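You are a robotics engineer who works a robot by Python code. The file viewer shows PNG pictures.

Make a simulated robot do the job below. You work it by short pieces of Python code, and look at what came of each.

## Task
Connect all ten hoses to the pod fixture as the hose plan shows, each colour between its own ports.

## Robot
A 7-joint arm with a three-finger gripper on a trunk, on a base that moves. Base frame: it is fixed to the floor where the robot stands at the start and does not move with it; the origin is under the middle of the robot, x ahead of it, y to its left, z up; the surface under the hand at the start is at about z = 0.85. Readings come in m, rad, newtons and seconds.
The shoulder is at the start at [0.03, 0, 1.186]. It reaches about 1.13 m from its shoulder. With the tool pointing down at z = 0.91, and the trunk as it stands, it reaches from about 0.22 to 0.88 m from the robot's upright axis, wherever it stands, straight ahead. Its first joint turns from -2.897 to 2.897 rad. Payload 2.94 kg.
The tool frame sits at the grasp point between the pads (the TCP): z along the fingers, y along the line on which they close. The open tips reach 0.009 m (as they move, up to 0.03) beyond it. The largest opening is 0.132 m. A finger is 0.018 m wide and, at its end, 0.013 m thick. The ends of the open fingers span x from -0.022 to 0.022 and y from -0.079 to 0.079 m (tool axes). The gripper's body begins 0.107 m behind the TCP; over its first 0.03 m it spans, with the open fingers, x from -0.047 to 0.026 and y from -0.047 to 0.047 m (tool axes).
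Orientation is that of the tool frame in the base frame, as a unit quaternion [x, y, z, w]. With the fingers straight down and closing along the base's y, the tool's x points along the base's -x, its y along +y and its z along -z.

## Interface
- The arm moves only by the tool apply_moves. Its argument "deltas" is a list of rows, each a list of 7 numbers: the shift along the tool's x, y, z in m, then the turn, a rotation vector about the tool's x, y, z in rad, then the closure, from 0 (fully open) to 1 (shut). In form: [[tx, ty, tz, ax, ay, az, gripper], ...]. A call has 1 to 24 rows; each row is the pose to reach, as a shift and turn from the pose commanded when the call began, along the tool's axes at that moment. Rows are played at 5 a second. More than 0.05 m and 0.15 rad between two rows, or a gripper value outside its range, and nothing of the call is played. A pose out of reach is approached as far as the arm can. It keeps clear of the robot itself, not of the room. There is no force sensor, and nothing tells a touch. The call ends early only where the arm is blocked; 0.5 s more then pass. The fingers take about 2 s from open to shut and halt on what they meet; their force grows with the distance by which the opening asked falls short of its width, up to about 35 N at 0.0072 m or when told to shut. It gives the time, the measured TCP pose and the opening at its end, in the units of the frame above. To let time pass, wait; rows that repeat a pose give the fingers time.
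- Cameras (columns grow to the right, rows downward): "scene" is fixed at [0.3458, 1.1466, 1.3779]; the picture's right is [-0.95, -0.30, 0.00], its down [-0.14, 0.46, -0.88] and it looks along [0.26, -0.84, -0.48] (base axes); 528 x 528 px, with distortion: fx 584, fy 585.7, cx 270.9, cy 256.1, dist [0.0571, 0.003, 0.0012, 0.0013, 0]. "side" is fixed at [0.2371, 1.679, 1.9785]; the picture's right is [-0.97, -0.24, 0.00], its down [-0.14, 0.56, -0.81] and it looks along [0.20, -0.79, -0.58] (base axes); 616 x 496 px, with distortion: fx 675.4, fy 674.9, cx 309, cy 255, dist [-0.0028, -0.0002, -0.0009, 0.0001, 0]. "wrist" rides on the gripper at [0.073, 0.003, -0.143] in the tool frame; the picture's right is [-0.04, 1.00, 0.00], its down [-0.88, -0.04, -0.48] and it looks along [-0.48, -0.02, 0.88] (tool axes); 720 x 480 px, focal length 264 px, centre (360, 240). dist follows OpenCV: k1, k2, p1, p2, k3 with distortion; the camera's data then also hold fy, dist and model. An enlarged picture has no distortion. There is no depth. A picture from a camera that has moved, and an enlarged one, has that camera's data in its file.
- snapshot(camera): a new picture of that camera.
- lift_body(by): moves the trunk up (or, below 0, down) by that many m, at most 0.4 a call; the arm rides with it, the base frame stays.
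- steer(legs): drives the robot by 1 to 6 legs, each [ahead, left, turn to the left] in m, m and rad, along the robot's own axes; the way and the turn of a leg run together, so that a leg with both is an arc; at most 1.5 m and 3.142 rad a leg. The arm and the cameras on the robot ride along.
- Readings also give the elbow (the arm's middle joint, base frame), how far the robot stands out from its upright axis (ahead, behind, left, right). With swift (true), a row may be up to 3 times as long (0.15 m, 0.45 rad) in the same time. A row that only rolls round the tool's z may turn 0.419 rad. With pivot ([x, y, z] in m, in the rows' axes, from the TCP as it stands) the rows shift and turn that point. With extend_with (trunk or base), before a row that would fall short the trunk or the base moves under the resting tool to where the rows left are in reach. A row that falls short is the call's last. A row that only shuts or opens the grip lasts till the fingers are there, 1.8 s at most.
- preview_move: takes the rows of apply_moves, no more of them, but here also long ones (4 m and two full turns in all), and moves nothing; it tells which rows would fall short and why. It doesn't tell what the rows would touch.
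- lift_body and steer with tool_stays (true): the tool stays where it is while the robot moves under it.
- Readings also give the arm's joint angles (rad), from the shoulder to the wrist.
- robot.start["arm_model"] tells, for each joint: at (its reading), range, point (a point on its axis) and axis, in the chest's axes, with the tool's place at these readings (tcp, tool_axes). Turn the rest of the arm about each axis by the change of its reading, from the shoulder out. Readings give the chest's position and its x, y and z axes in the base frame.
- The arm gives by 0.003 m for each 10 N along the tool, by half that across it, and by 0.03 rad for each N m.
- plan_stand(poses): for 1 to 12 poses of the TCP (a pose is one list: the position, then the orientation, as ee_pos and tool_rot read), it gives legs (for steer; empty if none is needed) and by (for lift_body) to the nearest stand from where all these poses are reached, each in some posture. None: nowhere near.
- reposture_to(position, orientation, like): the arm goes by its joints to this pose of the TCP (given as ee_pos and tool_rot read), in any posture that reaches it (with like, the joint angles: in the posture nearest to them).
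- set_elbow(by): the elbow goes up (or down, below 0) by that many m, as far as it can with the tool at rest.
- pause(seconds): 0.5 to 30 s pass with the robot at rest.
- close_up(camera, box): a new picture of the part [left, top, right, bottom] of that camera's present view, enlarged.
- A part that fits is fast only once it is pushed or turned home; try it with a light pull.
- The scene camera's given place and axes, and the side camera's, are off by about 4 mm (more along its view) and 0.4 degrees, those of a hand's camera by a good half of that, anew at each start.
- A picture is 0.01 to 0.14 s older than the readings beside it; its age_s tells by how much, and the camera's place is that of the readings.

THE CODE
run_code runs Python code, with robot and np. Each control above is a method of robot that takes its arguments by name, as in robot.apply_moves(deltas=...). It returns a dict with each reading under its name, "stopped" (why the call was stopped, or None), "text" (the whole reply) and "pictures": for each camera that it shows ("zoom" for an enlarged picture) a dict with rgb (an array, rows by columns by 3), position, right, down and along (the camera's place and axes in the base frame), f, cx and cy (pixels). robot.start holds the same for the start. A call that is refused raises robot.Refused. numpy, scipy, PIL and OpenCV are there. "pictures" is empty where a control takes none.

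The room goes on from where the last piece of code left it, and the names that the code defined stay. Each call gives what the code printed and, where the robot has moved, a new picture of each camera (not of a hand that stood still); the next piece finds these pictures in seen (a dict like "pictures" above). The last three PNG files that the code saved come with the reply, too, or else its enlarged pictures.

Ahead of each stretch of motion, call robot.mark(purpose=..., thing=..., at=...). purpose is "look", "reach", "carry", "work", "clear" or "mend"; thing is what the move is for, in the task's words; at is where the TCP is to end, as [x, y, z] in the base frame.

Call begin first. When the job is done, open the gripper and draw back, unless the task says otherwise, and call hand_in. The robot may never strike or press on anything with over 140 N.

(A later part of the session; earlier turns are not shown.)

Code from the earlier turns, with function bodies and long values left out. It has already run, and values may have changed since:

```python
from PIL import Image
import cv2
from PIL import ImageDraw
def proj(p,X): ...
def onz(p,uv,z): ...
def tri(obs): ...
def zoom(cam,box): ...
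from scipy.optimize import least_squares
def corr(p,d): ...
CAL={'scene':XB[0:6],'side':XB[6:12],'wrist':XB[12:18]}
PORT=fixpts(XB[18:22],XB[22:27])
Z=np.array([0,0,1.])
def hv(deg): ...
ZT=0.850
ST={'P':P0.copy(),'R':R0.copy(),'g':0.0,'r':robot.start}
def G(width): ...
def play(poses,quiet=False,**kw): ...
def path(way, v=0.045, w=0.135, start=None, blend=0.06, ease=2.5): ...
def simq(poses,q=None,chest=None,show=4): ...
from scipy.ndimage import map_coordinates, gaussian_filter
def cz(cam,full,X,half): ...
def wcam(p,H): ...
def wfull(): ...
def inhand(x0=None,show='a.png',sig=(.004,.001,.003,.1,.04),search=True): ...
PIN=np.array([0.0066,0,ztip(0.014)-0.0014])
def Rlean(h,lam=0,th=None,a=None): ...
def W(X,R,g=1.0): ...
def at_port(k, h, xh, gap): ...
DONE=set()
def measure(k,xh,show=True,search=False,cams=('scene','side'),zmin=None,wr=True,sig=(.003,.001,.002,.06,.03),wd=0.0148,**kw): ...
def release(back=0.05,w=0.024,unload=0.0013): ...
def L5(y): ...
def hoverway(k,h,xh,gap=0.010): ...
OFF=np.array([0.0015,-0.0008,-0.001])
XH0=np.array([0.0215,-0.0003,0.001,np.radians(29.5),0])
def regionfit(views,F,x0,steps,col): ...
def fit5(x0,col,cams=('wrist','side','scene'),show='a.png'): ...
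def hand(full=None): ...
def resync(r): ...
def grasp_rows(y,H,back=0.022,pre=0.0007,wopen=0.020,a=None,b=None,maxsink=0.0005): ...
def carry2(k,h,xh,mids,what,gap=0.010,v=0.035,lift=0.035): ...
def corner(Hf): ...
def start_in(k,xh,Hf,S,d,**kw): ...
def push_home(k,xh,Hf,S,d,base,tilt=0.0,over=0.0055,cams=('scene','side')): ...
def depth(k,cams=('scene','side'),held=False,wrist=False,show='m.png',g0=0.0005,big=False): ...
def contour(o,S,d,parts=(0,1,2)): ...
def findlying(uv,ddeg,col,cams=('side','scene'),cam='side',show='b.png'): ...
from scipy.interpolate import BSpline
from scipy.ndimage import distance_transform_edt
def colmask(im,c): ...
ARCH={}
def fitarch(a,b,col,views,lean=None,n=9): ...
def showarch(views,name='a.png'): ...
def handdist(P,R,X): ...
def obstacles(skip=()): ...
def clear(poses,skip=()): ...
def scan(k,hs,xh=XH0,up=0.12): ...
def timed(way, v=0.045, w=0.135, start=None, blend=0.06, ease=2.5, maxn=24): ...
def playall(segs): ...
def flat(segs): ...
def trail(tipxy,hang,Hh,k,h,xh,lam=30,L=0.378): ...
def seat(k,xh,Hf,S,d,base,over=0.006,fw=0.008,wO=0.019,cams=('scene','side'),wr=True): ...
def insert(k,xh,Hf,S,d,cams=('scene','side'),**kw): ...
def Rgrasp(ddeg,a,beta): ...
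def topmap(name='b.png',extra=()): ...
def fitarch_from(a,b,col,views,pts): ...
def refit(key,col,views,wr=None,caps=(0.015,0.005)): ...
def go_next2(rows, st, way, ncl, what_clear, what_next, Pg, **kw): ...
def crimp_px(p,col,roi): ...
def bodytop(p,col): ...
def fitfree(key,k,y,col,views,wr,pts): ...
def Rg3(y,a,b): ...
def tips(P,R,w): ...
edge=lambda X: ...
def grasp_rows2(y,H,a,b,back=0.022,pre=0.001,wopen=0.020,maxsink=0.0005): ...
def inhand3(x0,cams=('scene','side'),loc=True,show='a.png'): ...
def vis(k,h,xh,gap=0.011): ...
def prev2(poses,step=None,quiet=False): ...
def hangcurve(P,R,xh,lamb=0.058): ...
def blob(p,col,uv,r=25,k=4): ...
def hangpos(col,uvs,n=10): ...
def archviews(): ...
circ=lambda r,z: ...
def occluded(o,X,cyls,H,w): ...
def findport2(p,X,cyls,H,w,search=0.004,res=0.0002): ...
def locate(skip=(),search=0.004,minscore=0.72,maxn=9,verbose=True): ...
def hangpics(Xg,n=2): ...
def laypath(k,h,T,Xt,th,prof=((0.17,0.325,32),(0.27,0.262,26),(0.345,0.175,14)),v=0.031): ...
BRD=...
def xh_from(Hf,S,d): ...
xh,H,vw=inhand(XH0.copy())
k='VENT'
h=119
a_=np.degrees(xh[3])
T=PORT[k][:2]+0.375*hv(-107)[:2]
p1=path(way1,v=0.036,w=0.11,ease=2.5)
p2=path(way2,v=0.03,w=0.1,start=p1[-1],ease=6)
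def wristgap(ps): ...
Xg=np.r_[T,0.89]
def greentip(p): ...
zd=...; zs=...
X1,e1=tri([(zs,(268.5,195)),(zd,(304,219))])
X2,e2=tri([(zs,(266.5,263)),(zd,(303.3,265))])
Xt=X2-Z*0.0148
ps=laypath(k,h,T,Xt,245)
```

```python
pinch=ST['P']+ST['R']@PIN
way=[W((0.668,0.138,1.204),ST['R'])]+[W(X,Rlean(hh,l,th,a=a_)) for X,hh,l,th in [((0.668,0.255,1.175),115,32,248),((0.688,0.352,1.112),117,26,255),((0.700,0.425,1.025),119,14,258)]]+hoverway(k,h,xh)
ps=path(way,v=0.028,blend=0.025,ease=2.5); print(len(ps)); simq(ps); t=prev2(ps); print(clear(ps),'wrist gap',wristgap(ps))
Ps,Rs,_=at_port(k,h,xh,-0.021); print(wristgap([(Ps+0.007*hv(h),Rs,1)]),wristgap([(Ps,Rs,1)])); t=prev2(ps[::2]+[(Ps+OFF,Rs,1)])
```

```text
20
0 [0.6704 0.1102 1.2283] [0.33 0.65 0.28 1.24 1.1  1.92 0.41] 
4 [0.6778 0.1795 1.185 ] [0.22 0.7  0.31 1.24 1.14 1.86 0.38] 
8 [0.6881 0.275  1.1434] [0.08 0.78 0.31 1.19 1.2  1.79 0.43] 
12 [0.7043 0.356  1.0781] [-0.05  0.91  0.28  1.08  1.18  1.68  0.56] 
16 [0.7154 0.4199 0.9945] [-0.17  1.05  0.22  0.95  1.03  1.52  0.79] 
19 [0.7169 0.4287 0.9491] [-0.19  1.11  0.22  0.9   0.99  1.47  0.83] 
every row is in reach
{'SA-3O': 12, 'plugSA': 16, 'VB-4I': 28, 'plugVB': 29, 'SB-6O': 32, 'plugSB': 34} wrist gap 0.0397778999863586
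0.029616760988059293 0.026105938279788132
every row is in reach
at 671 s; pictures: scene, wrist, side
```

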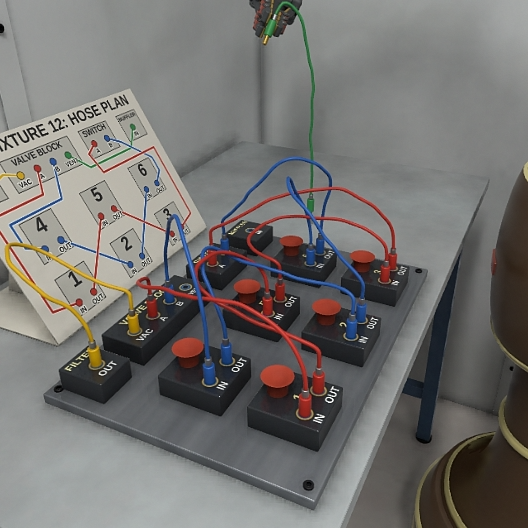

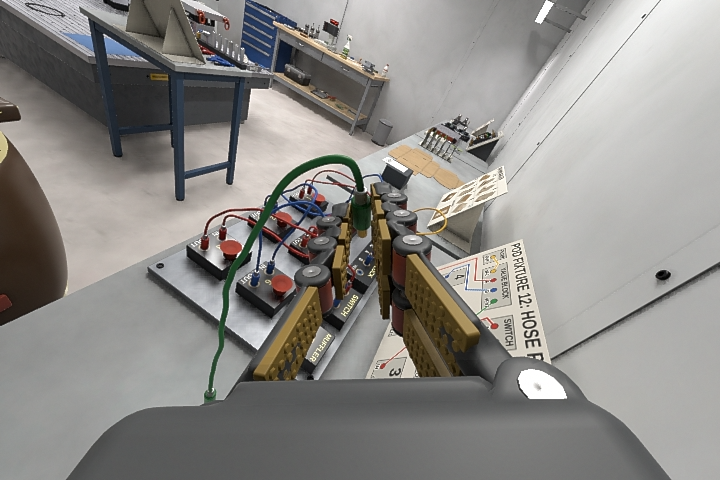

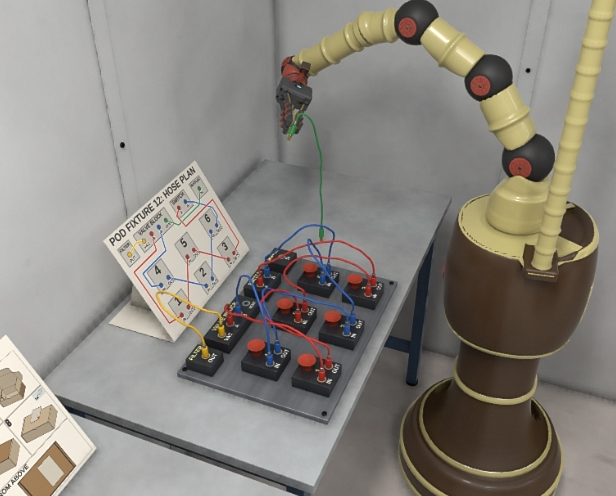

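```python
f,H=wfull(); zb=corr(zoom('side',[90,140,290,350]),CAL['side']); zc=corr(zoom('scene',[0,70,250,350]),CAL['scene'])
ims=[]
for p in [wcam(f,H),zb,zc]:
    I=Image.fromarray(p['rgb']).copy(); D=ImageDraw.Draw(I)
    for u,v in proj(p,BRD): D.ellipse([u-1,v-1,u+1,v+1],fill=(255,0,255))
    ims.append(np.array(I)[:480])
Image.fromarray(np.hstack([ims[0][:,300:620],ims[1],ims[2]])).save('a.png')
```

```text
at 671 s; pictures: a.png
```

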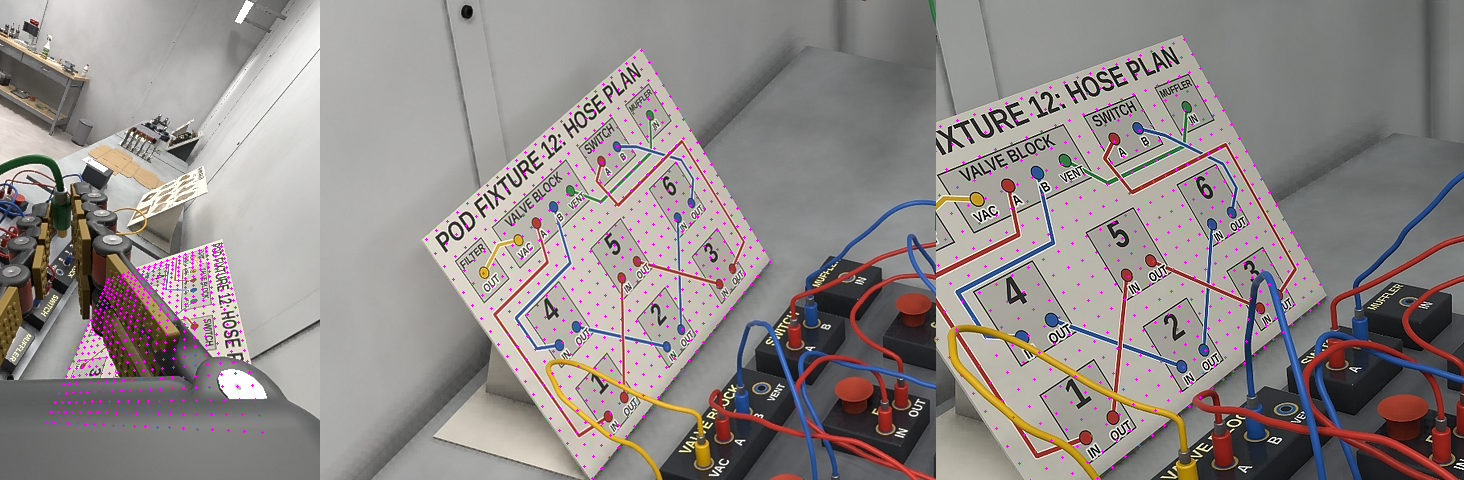

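```python
robot.mark(purpose='carry',thing='green hose plug to VALVE BLOCK VENT',at=[float(v) for v in at_port(k,h,xh,-0.0145)[0]])
play(ps); xh,Hf,S,d=measure(k,xh,search=True)
```

```text
t 676.5 pos [0.7179 0.427  0.9517] err mm [ 1.  -1.7  2.6] rot mrad [ 5.5 -2.4 -1.8] w 0.0134 q [-0.182, 1.08, 0.234, 0.929, 0.99, 1.473, 0.812] stopped None
VENT [-1.2 -0.6] 0.96 0.5; VB [0. 0.] 0.0 0.0; SA [0.4 3.2] 0.26 0.5; VA [-0.9 -0.7] 0.93 0.5; SB [0. 0.] 0.0 0.5; VAC [-0.6 -0.5] 0.93 0.4; 5I [0. 0.] 0.0 0.6; 5O [-0.8  0. ] 0.94 0.6; 4O [-0.7  0.1] 0.88 0.6; F [-0.5 -0.2] 0.93 0.5; 6I [-0.8  0.5] 0.9 0.6; 4I [-0.7  0.2] 0.36 0.6; 6O [0.5 1.2] 0.49 0.6; 2I [0. 0.] 0.0 0.6; 2O [-0.1  0.3] 0.56 0.6; 
corr mm [1.3 0.5 0.5] mrad [-2.6 -0.1  3.7] rms 0.35 7
in hand [22.1 -0.2  1.8] [29.5 -0.6] res 0.01 434 | tip-port mm [ 1.62 -1.59 12.09] tilt deg [0.7 0.5]
at 677 s; pictures: scene, wrist, side, m.png
```

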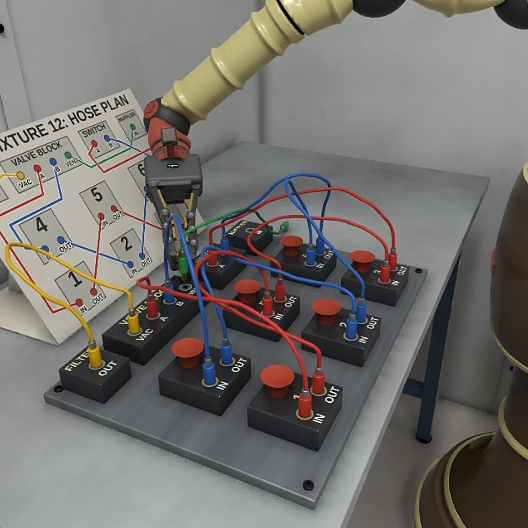

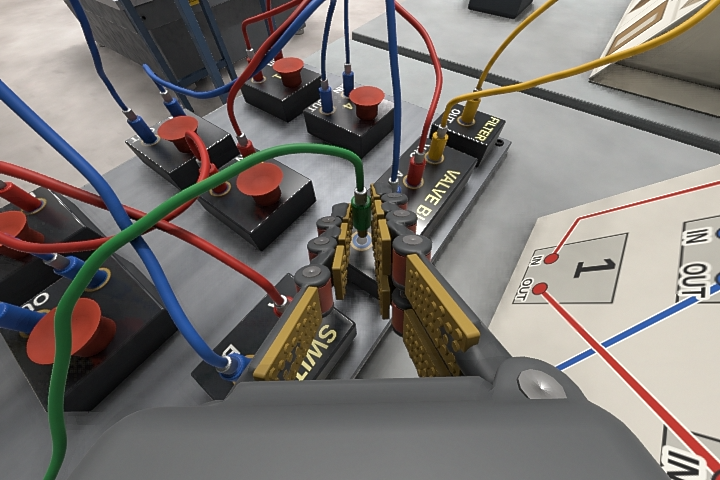

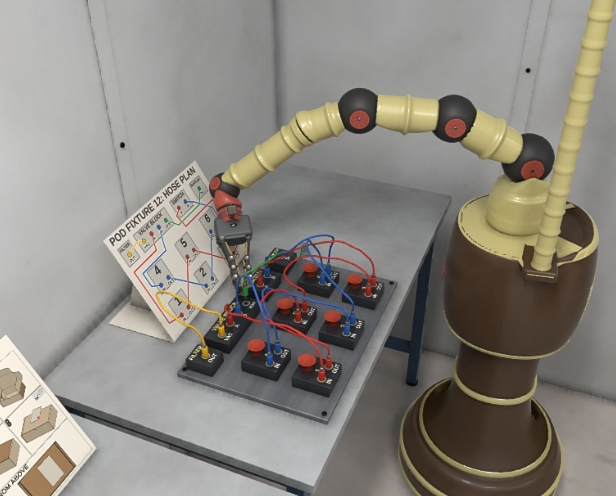

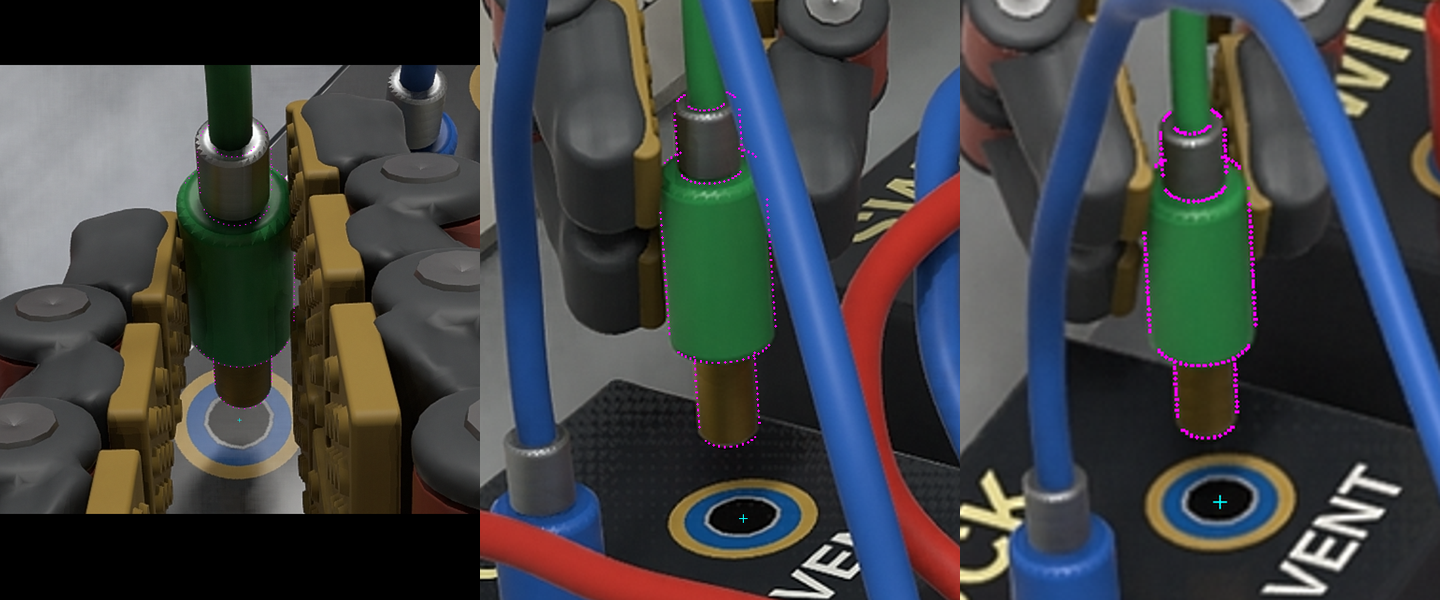

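```python
za=zoom('scene',[120,80,300,300]); zb=zoom('side',[190,160,350,320]); Image.fromarray(np.hstack([za['rgb'][:520],zb['rgb'][:520]]) if za['rgb'].shape[0]>=520 and zb['rgb'].shape[0]>=520 else np.hstack([za['rgb'][:490],zb['rgb'][:490]])).save('a.png')
```

```text
at 677 s; pictures: a.png
```

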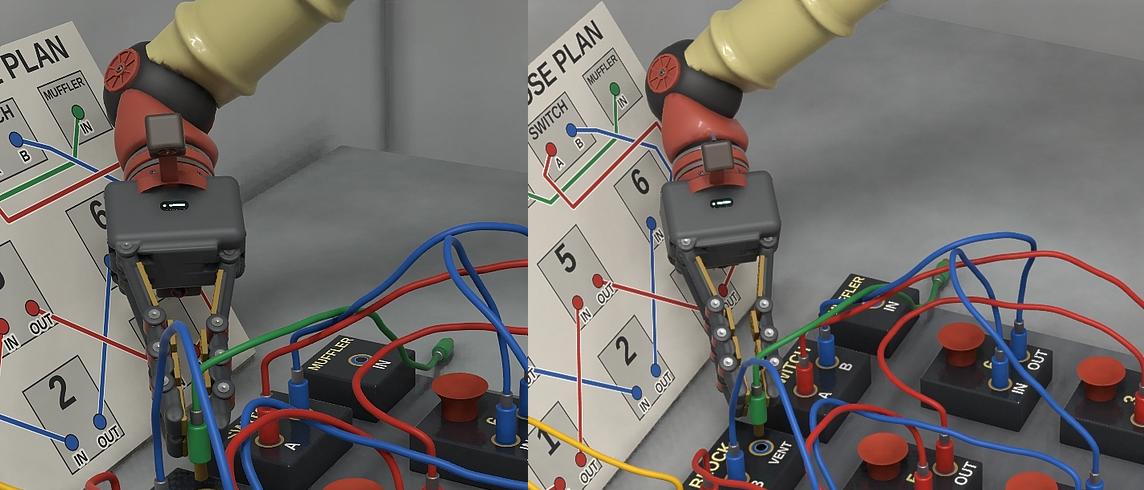

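```python
res=insert(k,xh,Hf,S,d,fw=0.007)
```

```text
t 677.8 pos [0.7172 0.4288 0.9353] err mm [ 1.5 -1.9  3.7] rot mrad [2.5 1.6 1.3] w 0.0134 q [-0.185, 1.112, 0.23, 0.908, 0.984, 1.471, 0.822] stopped None
corr mm [1.3 0.5 1.1] mrad [-2.5 -0.9  0.9] rms 0.32 6
in hand [22.  -0.3  1.6] [29.7 -0.4] res 0.01 372 | tip-port mm [-0.04 -0.04 -4.14] tilt deg [-0.2  0.2]
corner minus shoulder mm -3.9
corr mm [1.2 0.  0.4] mrad [-2.4  0.1  3.4] rms 0.34 7
in hand [22.  -0.3  1.6] [29.7 -0.3] res 0.00 344 | tip-port mm [ 0.03 -0.12 -9.07] tilt deg [-0.2  0.4]
stage 1: arm gives 2.2 mm, corner 1.7 mm
t 682.1 pos [0.7137 0.4351 0.931 ] err mm [ 1.4 -1.8  8.2] rot mrad [9.5 4.7 1.7] w 0.0141 q [-0.192, 1.129, 0.23, 0.897, 0.993, 1.471, 0.822] stopped None
corr mm [0.6 0.3 0.2] mrad [-3.5 -0.6  2.2] rms 0.33 6
VENT shoulder gap mm -0.37 at [ 0.1 -0.2] tilt [-0.7  2.1] res 0.02 182
pressed: arm gives 4.5 mm, finger corner 1.4 mm
t 682.9 pos [0.7136 0.4353 0.9312] err mm [ 1.3 -1.6  2.3] rot mrad [1.  4.5 1.2] w 0.0141 q [-0.194, 1.117, 0.236, 0.908, 0.99, 1.463, 0.822] stopped None
corr mm [0.7 0.8 0.3] mrad [-0.6  0.2  2. ] rms 0.26 6
VENT shoulder gap mm -0.68 at [ 0.1 -0.4] tilt [-1.1  2.4] res 0.01 184
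pulled: arm gives 1.5 mm, hand rose 0.1 mm
at 683 s; pictures: scene, wrist, side, m.png
```

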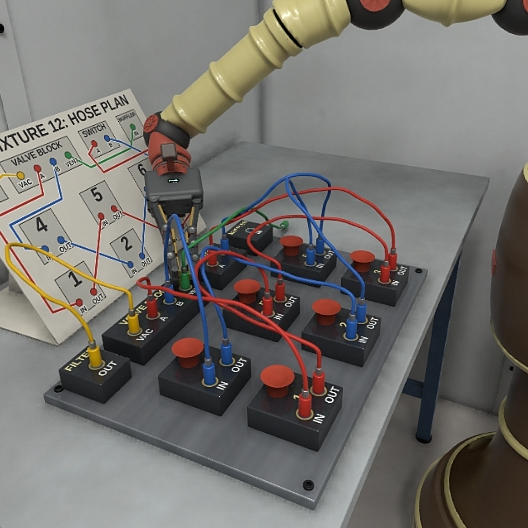

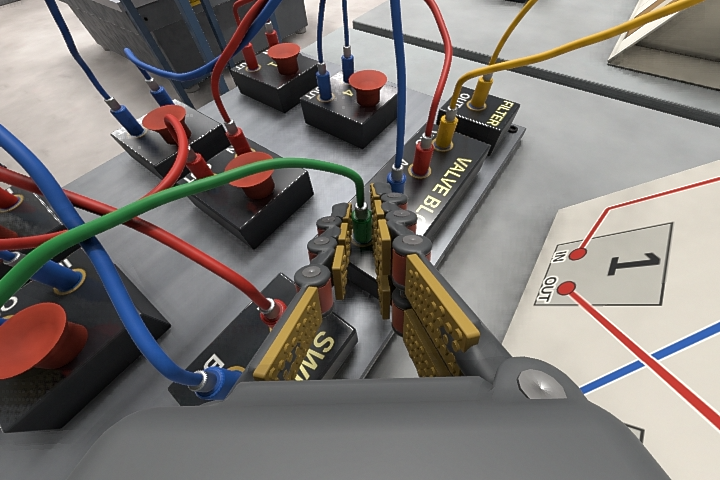

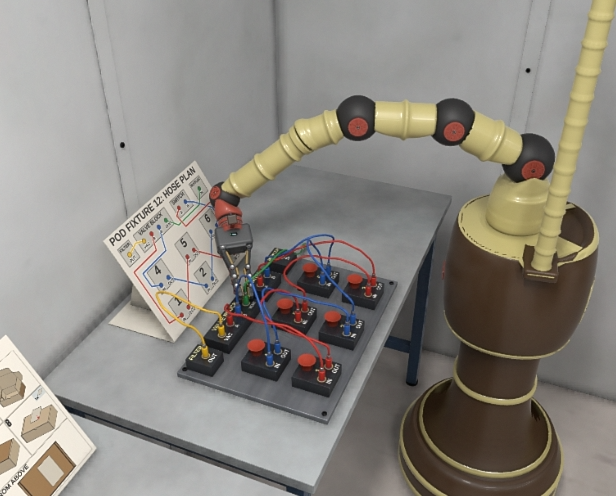

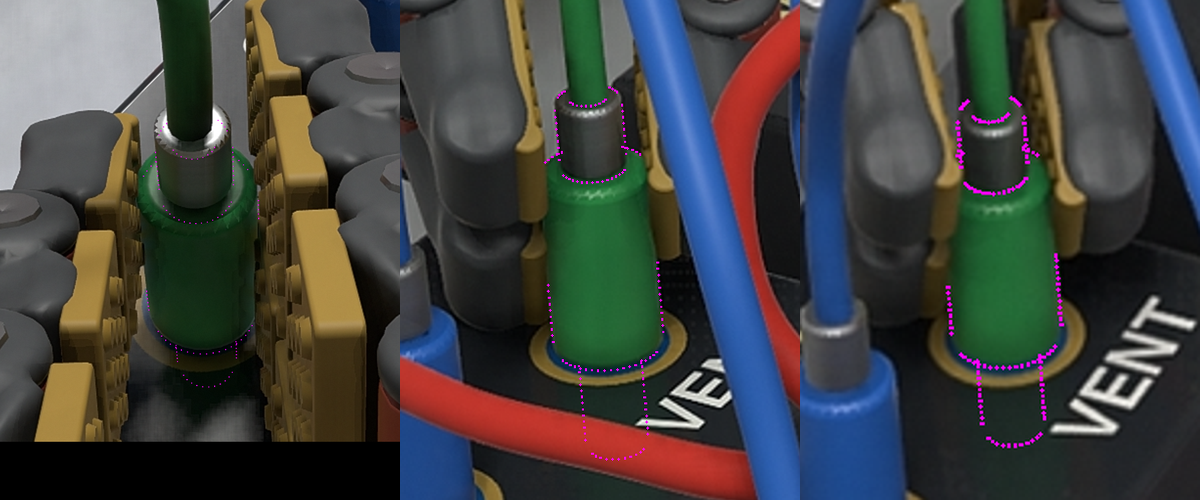

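```python
DONE.add('VENT')
Xg=np.array([0.61,0.14,0.87])
zs=cz('scene',robot.snapshot(camera='scene')['pictures']['scene'],Xg,44); zd=cz('side',robot.snapshot(camera='side')['pictures']['side'],Xg,41)
Image.fromarray(np.hstack([zs['rgb'][:500],zd['rgb'][:500]])).resize((1716,750),Image.LANCZOS).save('a.png')
V_=archviews(); showarch(V_,'b.png')
```

```text
at 683 s; pictures: a.png, b.png
```

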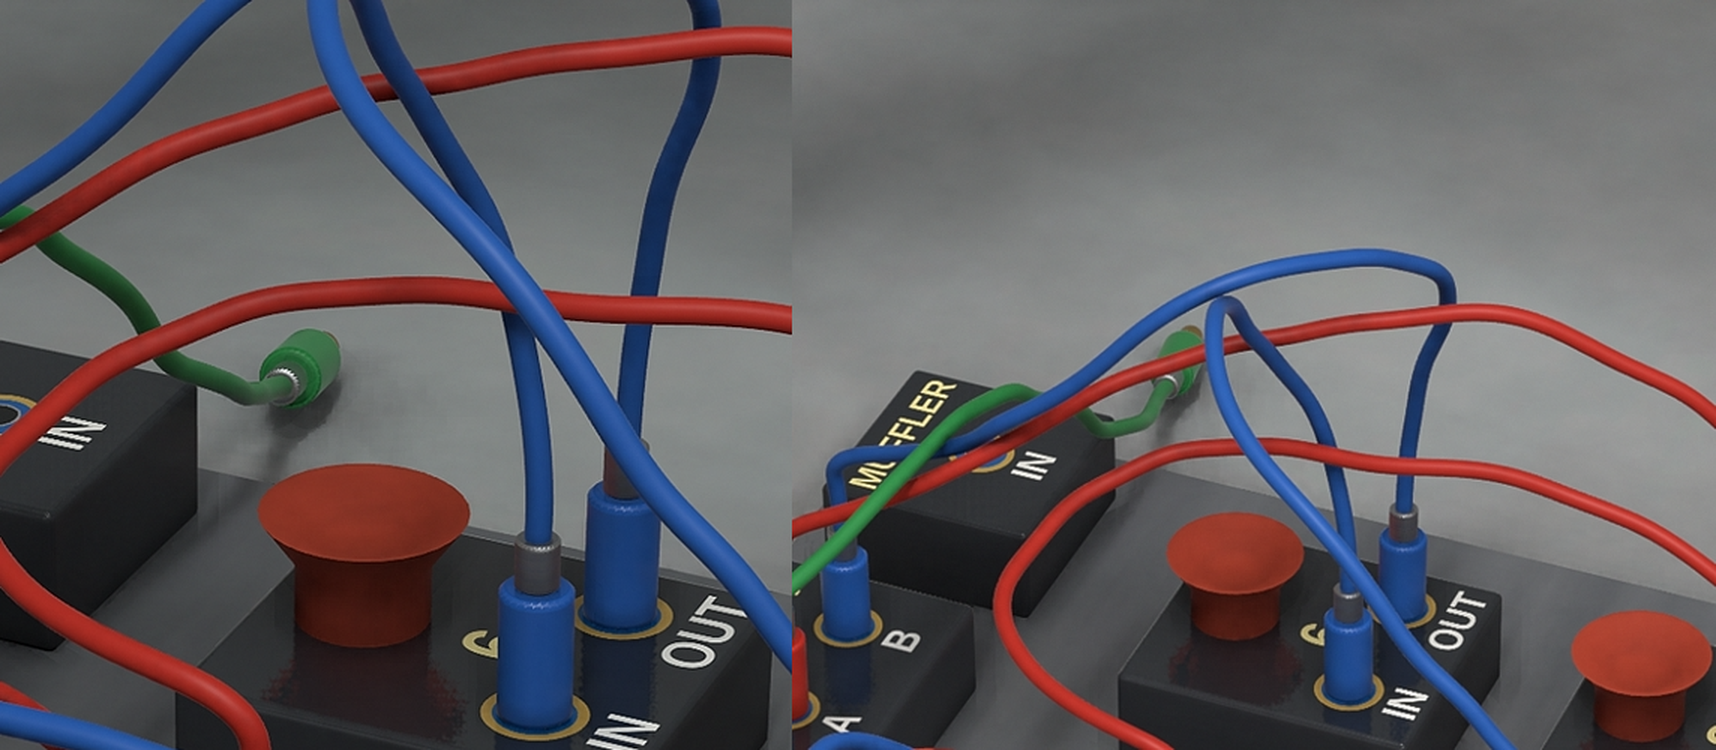

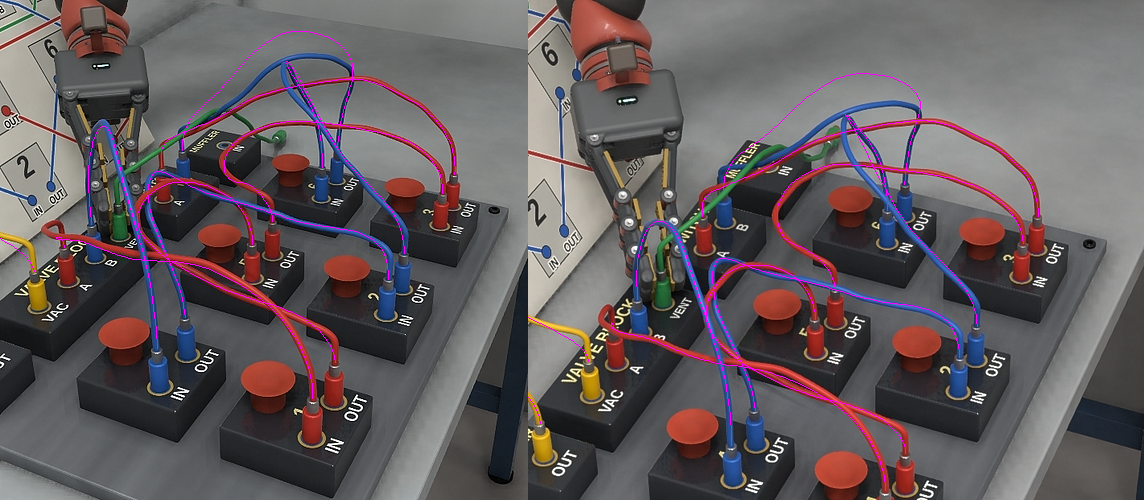

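```python
Xf,e=tri([(zs,(285/1.5,385/1.5)),(zd,((1166-792)/1.5,384/1.5))]); print(Xf,e)
Xt_=onz(zd,((1190-792)/1.5,335/1.5),ZT+0.005); print(Xt_)
yF,_=fit5(np.array([0.607,0.125,np.radians(-96),0,0.15]),'green',cams=('side','scene'),show='a.png'); print(yF,L5(yF))
refit('SB-6O','blue',V_,caps=(0.03,0.015,0.005)); refit('SA-3O','red',V_); showarch(V_,'b.png')
```

```text
[0.6347 0.1472 0.8658] [0.0004019383384297658, 0.00040193833842980405]
[0.6382 0.1039 0.855 ]
plug [0.6089 0.1194] -76.5 table dz 0.8 mm, incline 30.5 deg res 0.04 96
[ 0.6089  0.1194 -1.3348  0.0109  0.533 ] (array([0.6116, 0.1085, 0.8613]), array([ 0.2014, -0.8374, -0.5081]))
SB-6O cost 44 top [0.5466 0.3565 1.0619]
SA-3O cost 36 top [0.5043 0.3201 1.0301]
at 683 s; pictures: a.png, b.png
```

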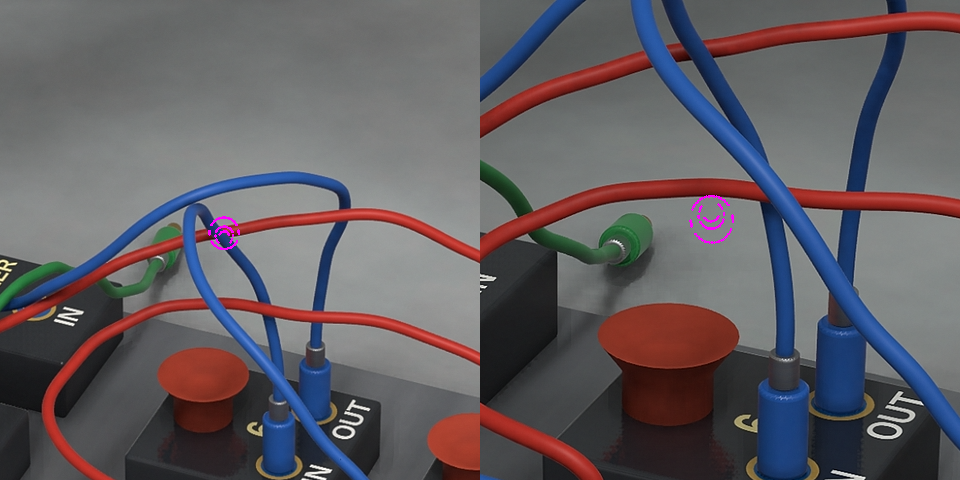

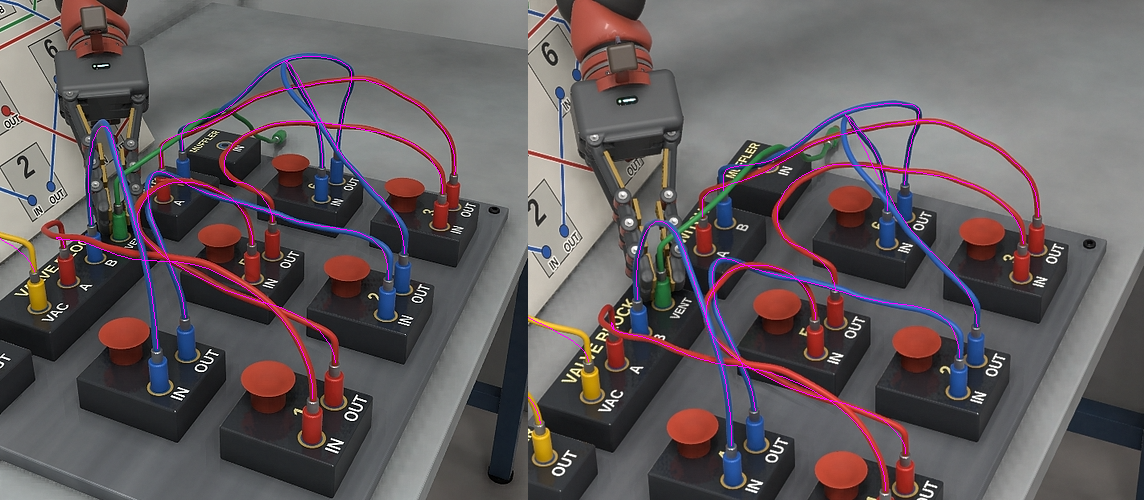

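```python
yF,_=fit5(np.array([0.637,0.125,np.radians(-88),0,0.2]),'green',cams=('side','scene'),show='a.png'); print(yF,L5(yF))
for nm,p,uv in [('M corner front-right',zs,(197/1.5,384/1.5)),('M corner front-left',zs,(48/1.5,517/1.5)),('side fr',zd,((1114-792)/1.5,418/1.5)),('side back right',zd,((918-792)/1.5,372/1.5)),('side fl',zd,((1030-792)/1.5,540/1.5))]: print(nm,onz(p,uv,0.897))
```

```text
plug [0.6359 0.1297] -85.0 table dz 0.3 mm, incline 15.7 deg res 0.00 294
[ 0.6359  0.1297 -1.4839  0.0044  0.2735] (array([0.637 , 0.1172, 0.8579]), array([ 0.0836, -0.9592, -0.2701]))
M corner front-right [0.6343 0.2128 0.897 ]
M corner front-left [0.645 0.278 0.897]
side fr [0.6348 0.2117 0.897 ]
side back right [0.6998 0.2025 0.897 ]
side fl [0.6431 0.2783 0.897 ]
at 683 s; pictures: a.png
```

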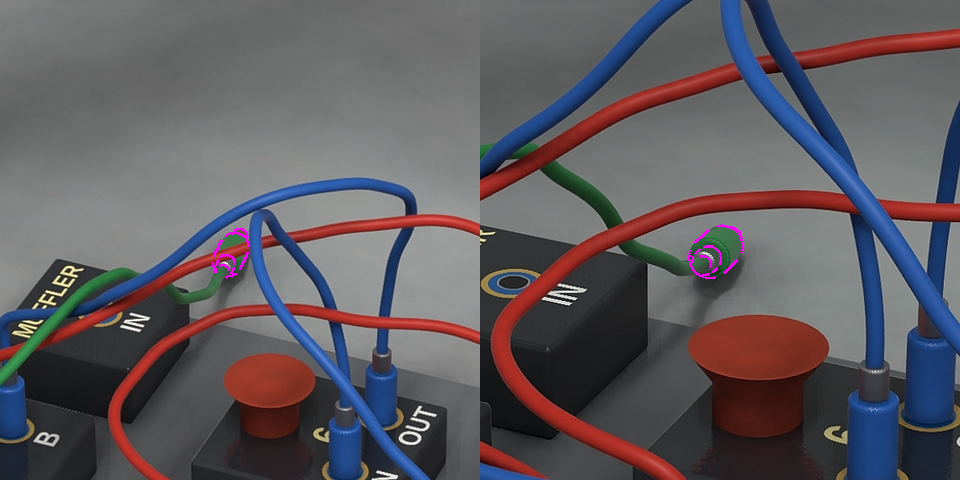

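```python
def fitfree(A,B,dB,col,views,pts):
    n=len(pts)+4; kn=np.r_[0,0,0,np.linspace(0,1,n-2),1,1,1]; t=np.linspace(0,1,60); M=BSpline.design_matrix(t,kn,3).toarray(); dts=[]
    for p in views:
        m=colmask(p['rgb'],col)>0; dts.append((distance_transform_edt(~m)-distance_transform_edt(m)).astype(np.float32))
    def ctrl(x): return np.r_[[A,A+Z*0.014],x.reshape(-1,3),[B-dB*0.014,B]]
    def res(x,cap):
        C=ctrl(x); P=M@C; seg=np.linalg.norm(np.diff(P,axis=0),axis=1); out=[(seg-0.39/59)/0.001,np.diff(C,2,axis=0).ravel()/0.03]
        for p,dt in zip(views,dts):
            uv=proj(p,P); ok=(uv[:,0]>2)&(uv[:,0]<dt.shape[1]-2)&(uv[:,1]>2)&(uv[:,1]<min(dt.shape[0]-2,p.get('vmax',1e4)))&((P-p['position'])@p['along']>0.02)
            dd=np.maximum(map_coordinates(dt,[uv[:,1]-.5,uv[:,0]-.5],order=1,mode='nearest')+2.0,0)/p['f']*np.linalg.norm(P-p['position'],axis=1)
            out.append(ok*cap*np.tanh(dd/cap)/0.002)
        return np.concatenate(out)
    x=np.array(pts,float).ravel()
    for cap in(0.02,0.006): r=least_squares(res,x,args=(cap,),x_scale=0.01,diff_step=1e-4,max_nfev=40); x=r.x
    print('cost',r.cost); return M@ctrl(x)
f,H=wfull(); fw_=dict(wcam(f,H)); fw_['vmax']=330
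Sg,dg=L5(yF)
GH=fitfree(PORT['VENT']+Z*0.0365,Sg-0.0365*dg,dg,'green',V_+[fw_],[(0.69,0.44,0.975),(0.665,0.40,0.99),(0.645,0.35,0.995),(0.635,0.30,0.98),(0.635,0.255,0.95),(0.64,0.22,0.915),(0.635,0.19,0.885)])
print(np.round(GH[::5],3)); ARCH['green']=GH; showarch(V_,'b.png')
aa=30-np.degrees(yF[4]); bb=9
Rg=Rg3(yF,aa,bb); Pg=Sg-0.0228*dg-Rg@PIN; print(Pg,Rg[:,2],Rg[:,0])
MB=np.array([[0.635+u*0.065+v*0.009,0.212-u*0.0095+v*0.066,0.897] for u in np.linspace(0,1,8) for v in np.linspace(0,1,8)])
print('M box',handdist(Pg,Rg,MB).min(),'green (far part)',handdist(Pg,Rg,GH[:45]).min(),clear([(Pg,Rg,1)],skip=('green',)))
for b_ in(6,9,12):
    R_=Rg3(yF,aa,b_); P_=Sg-0.0228*dg-R_@PIN; print(b_,np.round((tips(P_,R_,0.014)[:,2]-ZT)*1e3,1))
```

```text
cost 66.68606337057616
[[0.702 0.453 0.934]
 [0.695 0.448 0.961]
 [0.678 0.429 0.977]
 [0.659 0.401 0.983]
 [0.649 0.37  0.99 ]
 [0.642 0.339 0.988]
 [0.634 0.31  0.973]
 [0.628 0.285 0.952]
 [0.625 0.261 0.929]
 [0.626 0.235 0.91 ]
 [0.629 0.206 0.894]
 [0.632 0.176 0.878]]
[0.631  0.1388 0.8905] [ 0.1567 -0.2377 -0.9586] [-0.006   0.9704 -0.2416]
M box 0.04216102345131392 green (far part) 0.04960611577016719 {}
6 [ 9.7 10.9 14.1 15.3 17.2 11.4 10.2]
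9 [10.1 11.9 14.4 16.2 18.2 11.1  9.3]
12 [10.5 12.9 14.8 17.2 19.1 10.8  8.4]
at 683 s; pictures: b.png
```

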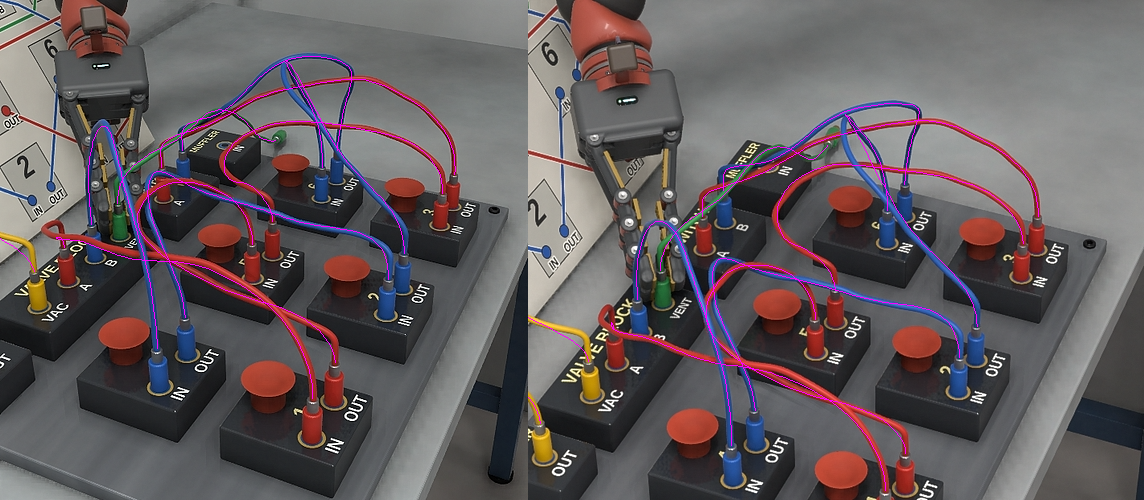

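```python
bb=7; Rg=Rg3(yF,aa,bb); Pg=Sg-0.0228*dg-Rg@PIN
rows,st,wb=release(unload=ST['pull'],back=0.036,w=0.020)
wb=(wb[0]+Z*0.012,wb[1],wb[2]); print(ST['P'],wb[0])
pre=(Pg-0.035*Rg[:,2],Rg,G(0.024))
way=[wb,(np.array([0.735,0.345,1.015]),Rlean(114,14),G(0.024)),(np.array([0.70,0.22,1.02]),Rlean(104,48),G(0.024)),(Pg-0.075*Rg[:,2]+np.array([0.012,-0.008,0.0]),Rg,G(0.024)),pre]
ps=path(way[:1],start=st,ease=1.5)+flat(timed(way[1:],start=wb,w=0.11,v=0.04)); print(len(ps)); t=prev2(ps+[(Pg,Rg,0)]); print(clear(ps[:3],skip=('VENT','green')),clear(ps[3:]),'wrist',[round(wristgap([p]),3) for p in ps[:8]]); q=simq(ps+[(Pg,Rg,0)],show=3)
```

```text
[0.7123 0.4369 0.9289] [0.7274 0.4094 0.9611]
20
every row is in reach
{'plugSA': 4, 'SA-3O': 5, 'plugVB': 19, 'VB-4I': 23, 'plugSB': 28, 'SB-6O': 30} {'green': 12, 'plugSA': 15, 'SA-3O': 15, 'plugVENT': 31, 'SB-6O': 31} wrist [np.float64(0.033), np.float64(0.034), np.float64(0.034), np.float64(0.039), np.float64(0.056), np.float64(0.084), np.float64(0.112), np.float64(0.137)]
0 [0.7154 0.4314 0.9342] [-0.19  1.12  0.23  0.9   0.98  1.47  0.83] 
3 [0.728  0.4044 0.9653] [-0.15  1.09  0.21  0.9   0.95  1.5   0.86] 
6 [0.7325 0.3412 1.0123] [-0.11  0.85  0.24  1.08  0.77  1.34  0.94] 
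9 [0.7162 0.2777 1.0177] [-0.11  0.65  0.29  1.26  0.53  1.12  1.08] 
12 [0.6958 0.2174 1.0156] [-0.13  0.5   0.33  1.43  0.24  0.92  1.32] 
15 [0.6575 0.1738 0.9829] [-0.19  0.38  0.41  1.6  -0.15  0.69  1.76] 
18 [0.6289 0.1477 0.9313] [-0.24  0.37  0.51  1.67 -0.49  0.58  2.18] 
20 [0.6319 0.1388 0.8906] [-0.22  0.43  0.54  1.64 -0.55  0.52  2.23]
at 683 s; pictures: scene, wrist, side
```

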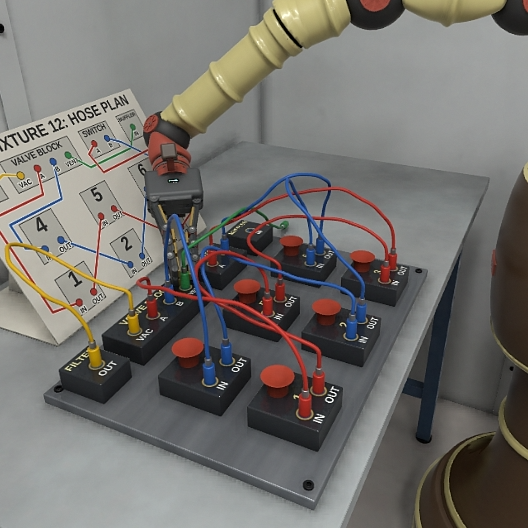

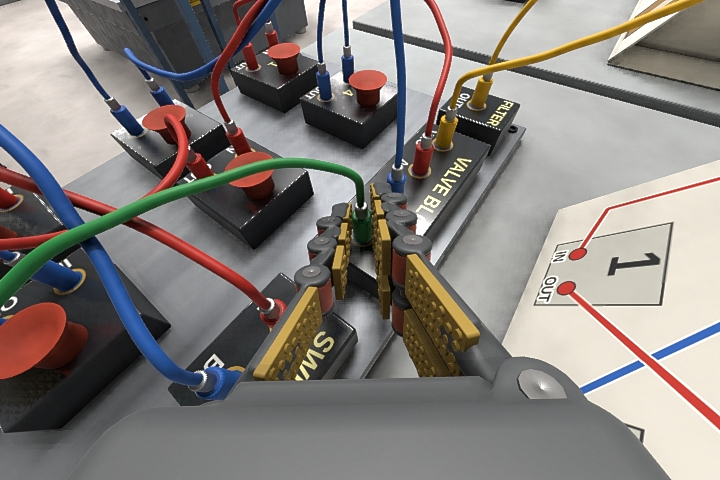

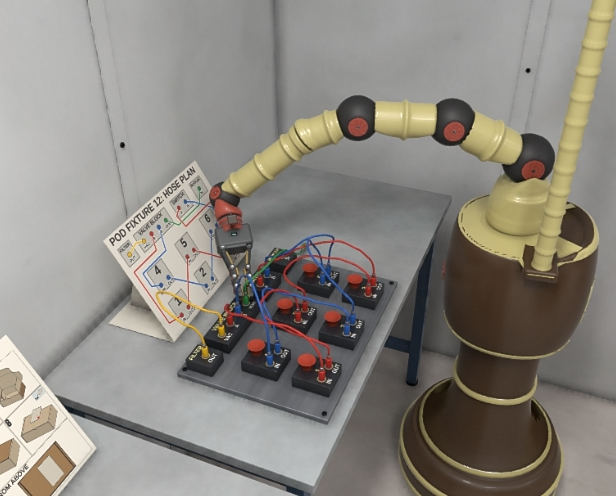

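```python
go_next2(rows,st,way,1,'green plug seated in VALVE BLOCK VENT','free plug of the green hose',Pg,w=0.11,v=0.04)
y,H=fit5(yF,'green')
```

```text
t 684.7 pos [0.728  0.4069 0.9629] err mm [ 0.6 -2.5  1.8] rot mrad [-1.6  2.  -1.4] w 0.0195 q [-0.155, 1.091, 0.213, 0.902, 0.962, 1.515, 0.85] stopped None
t 688.5 pos [0.6287 0.1444 0.9265] err mm [ 1.2 -2.8  2.2] rot mrad [5.9 5.2 4.9] w 0.0241 q [-0.234, 0.363, 0.529, 1.658, -0.49, 0.574, 2.176] stopped None
plug [0.635 0.127] -85.3 table dz -0.2 mm, incline 15.5 deg res 0.01 159
at 688 s; pictures: scene, wrist, side, a.png
```

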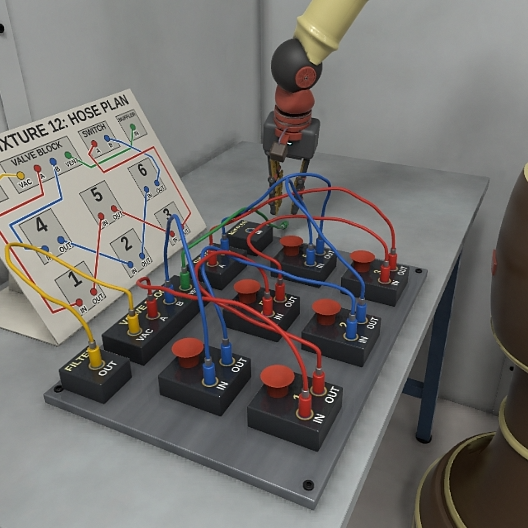

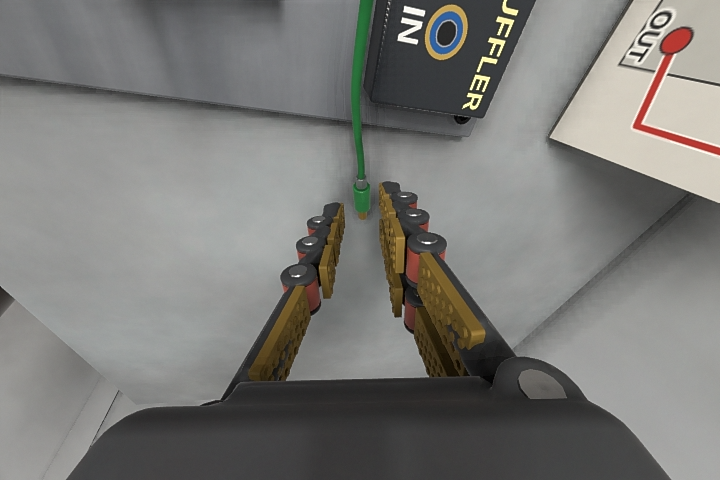

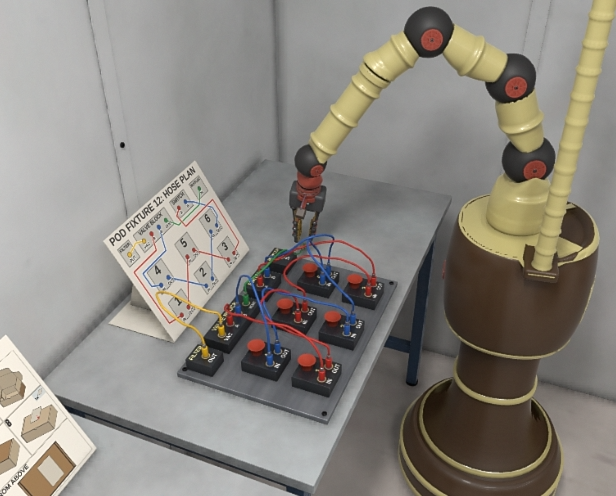

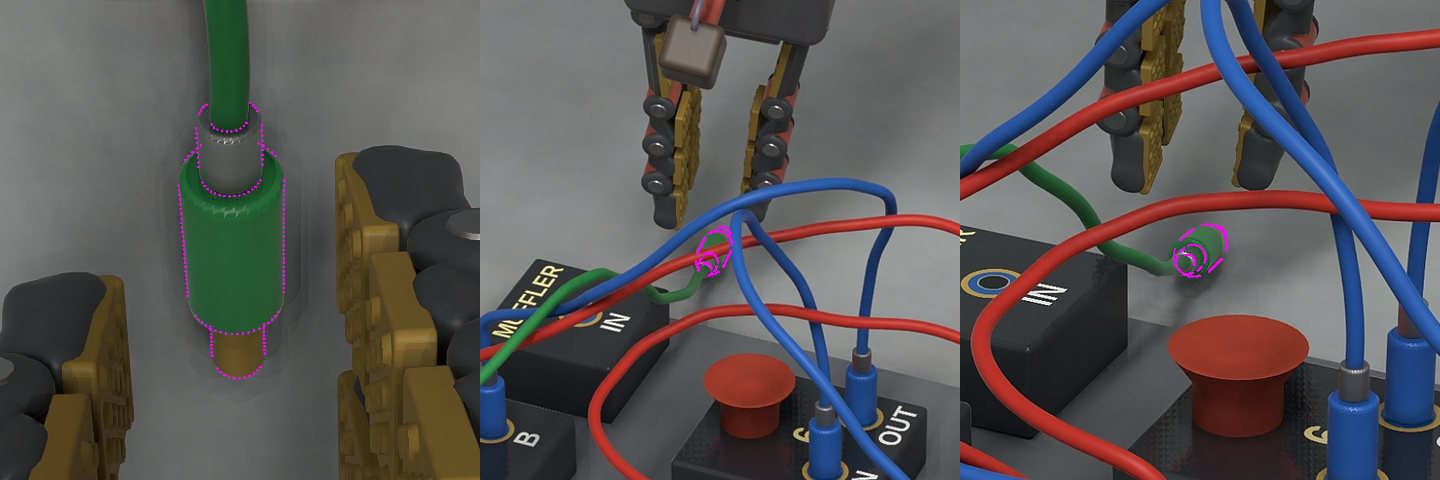

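```python
rows=grasp_rows2(y,H,aa,bb,back=0.0228,pre=0.0015,wopen=0.021,maxsink=0.001)
robot.mark(purpose='reach',thing='free plug of the green hose',at=[float(v) for v in rows[-1][0]])
play(rows); xh,H,vw=inhand(XH0.copy())
```

```text
room 8.4 sink 1.0 up 0.0 in-hand angle 29.8
t 691.2 pos [0.6319 0.1378 0.888 ] err mm [-0.2 -1.1  2.1] rot mrad [ 4.  -4.6 -0.7] w 0.014 q [-0.22, 0.417, 0.571, 1.621, -0.55, 0.517, 2.238] stopped None
in hand mm [22.67 -0.37 -0.61] deg [28.8  1.1] res 0.059 118 sd [0.8 0.  0.7 6.2 2.1]
at 691 s; pictures: scene, wrist, side, a.png
```

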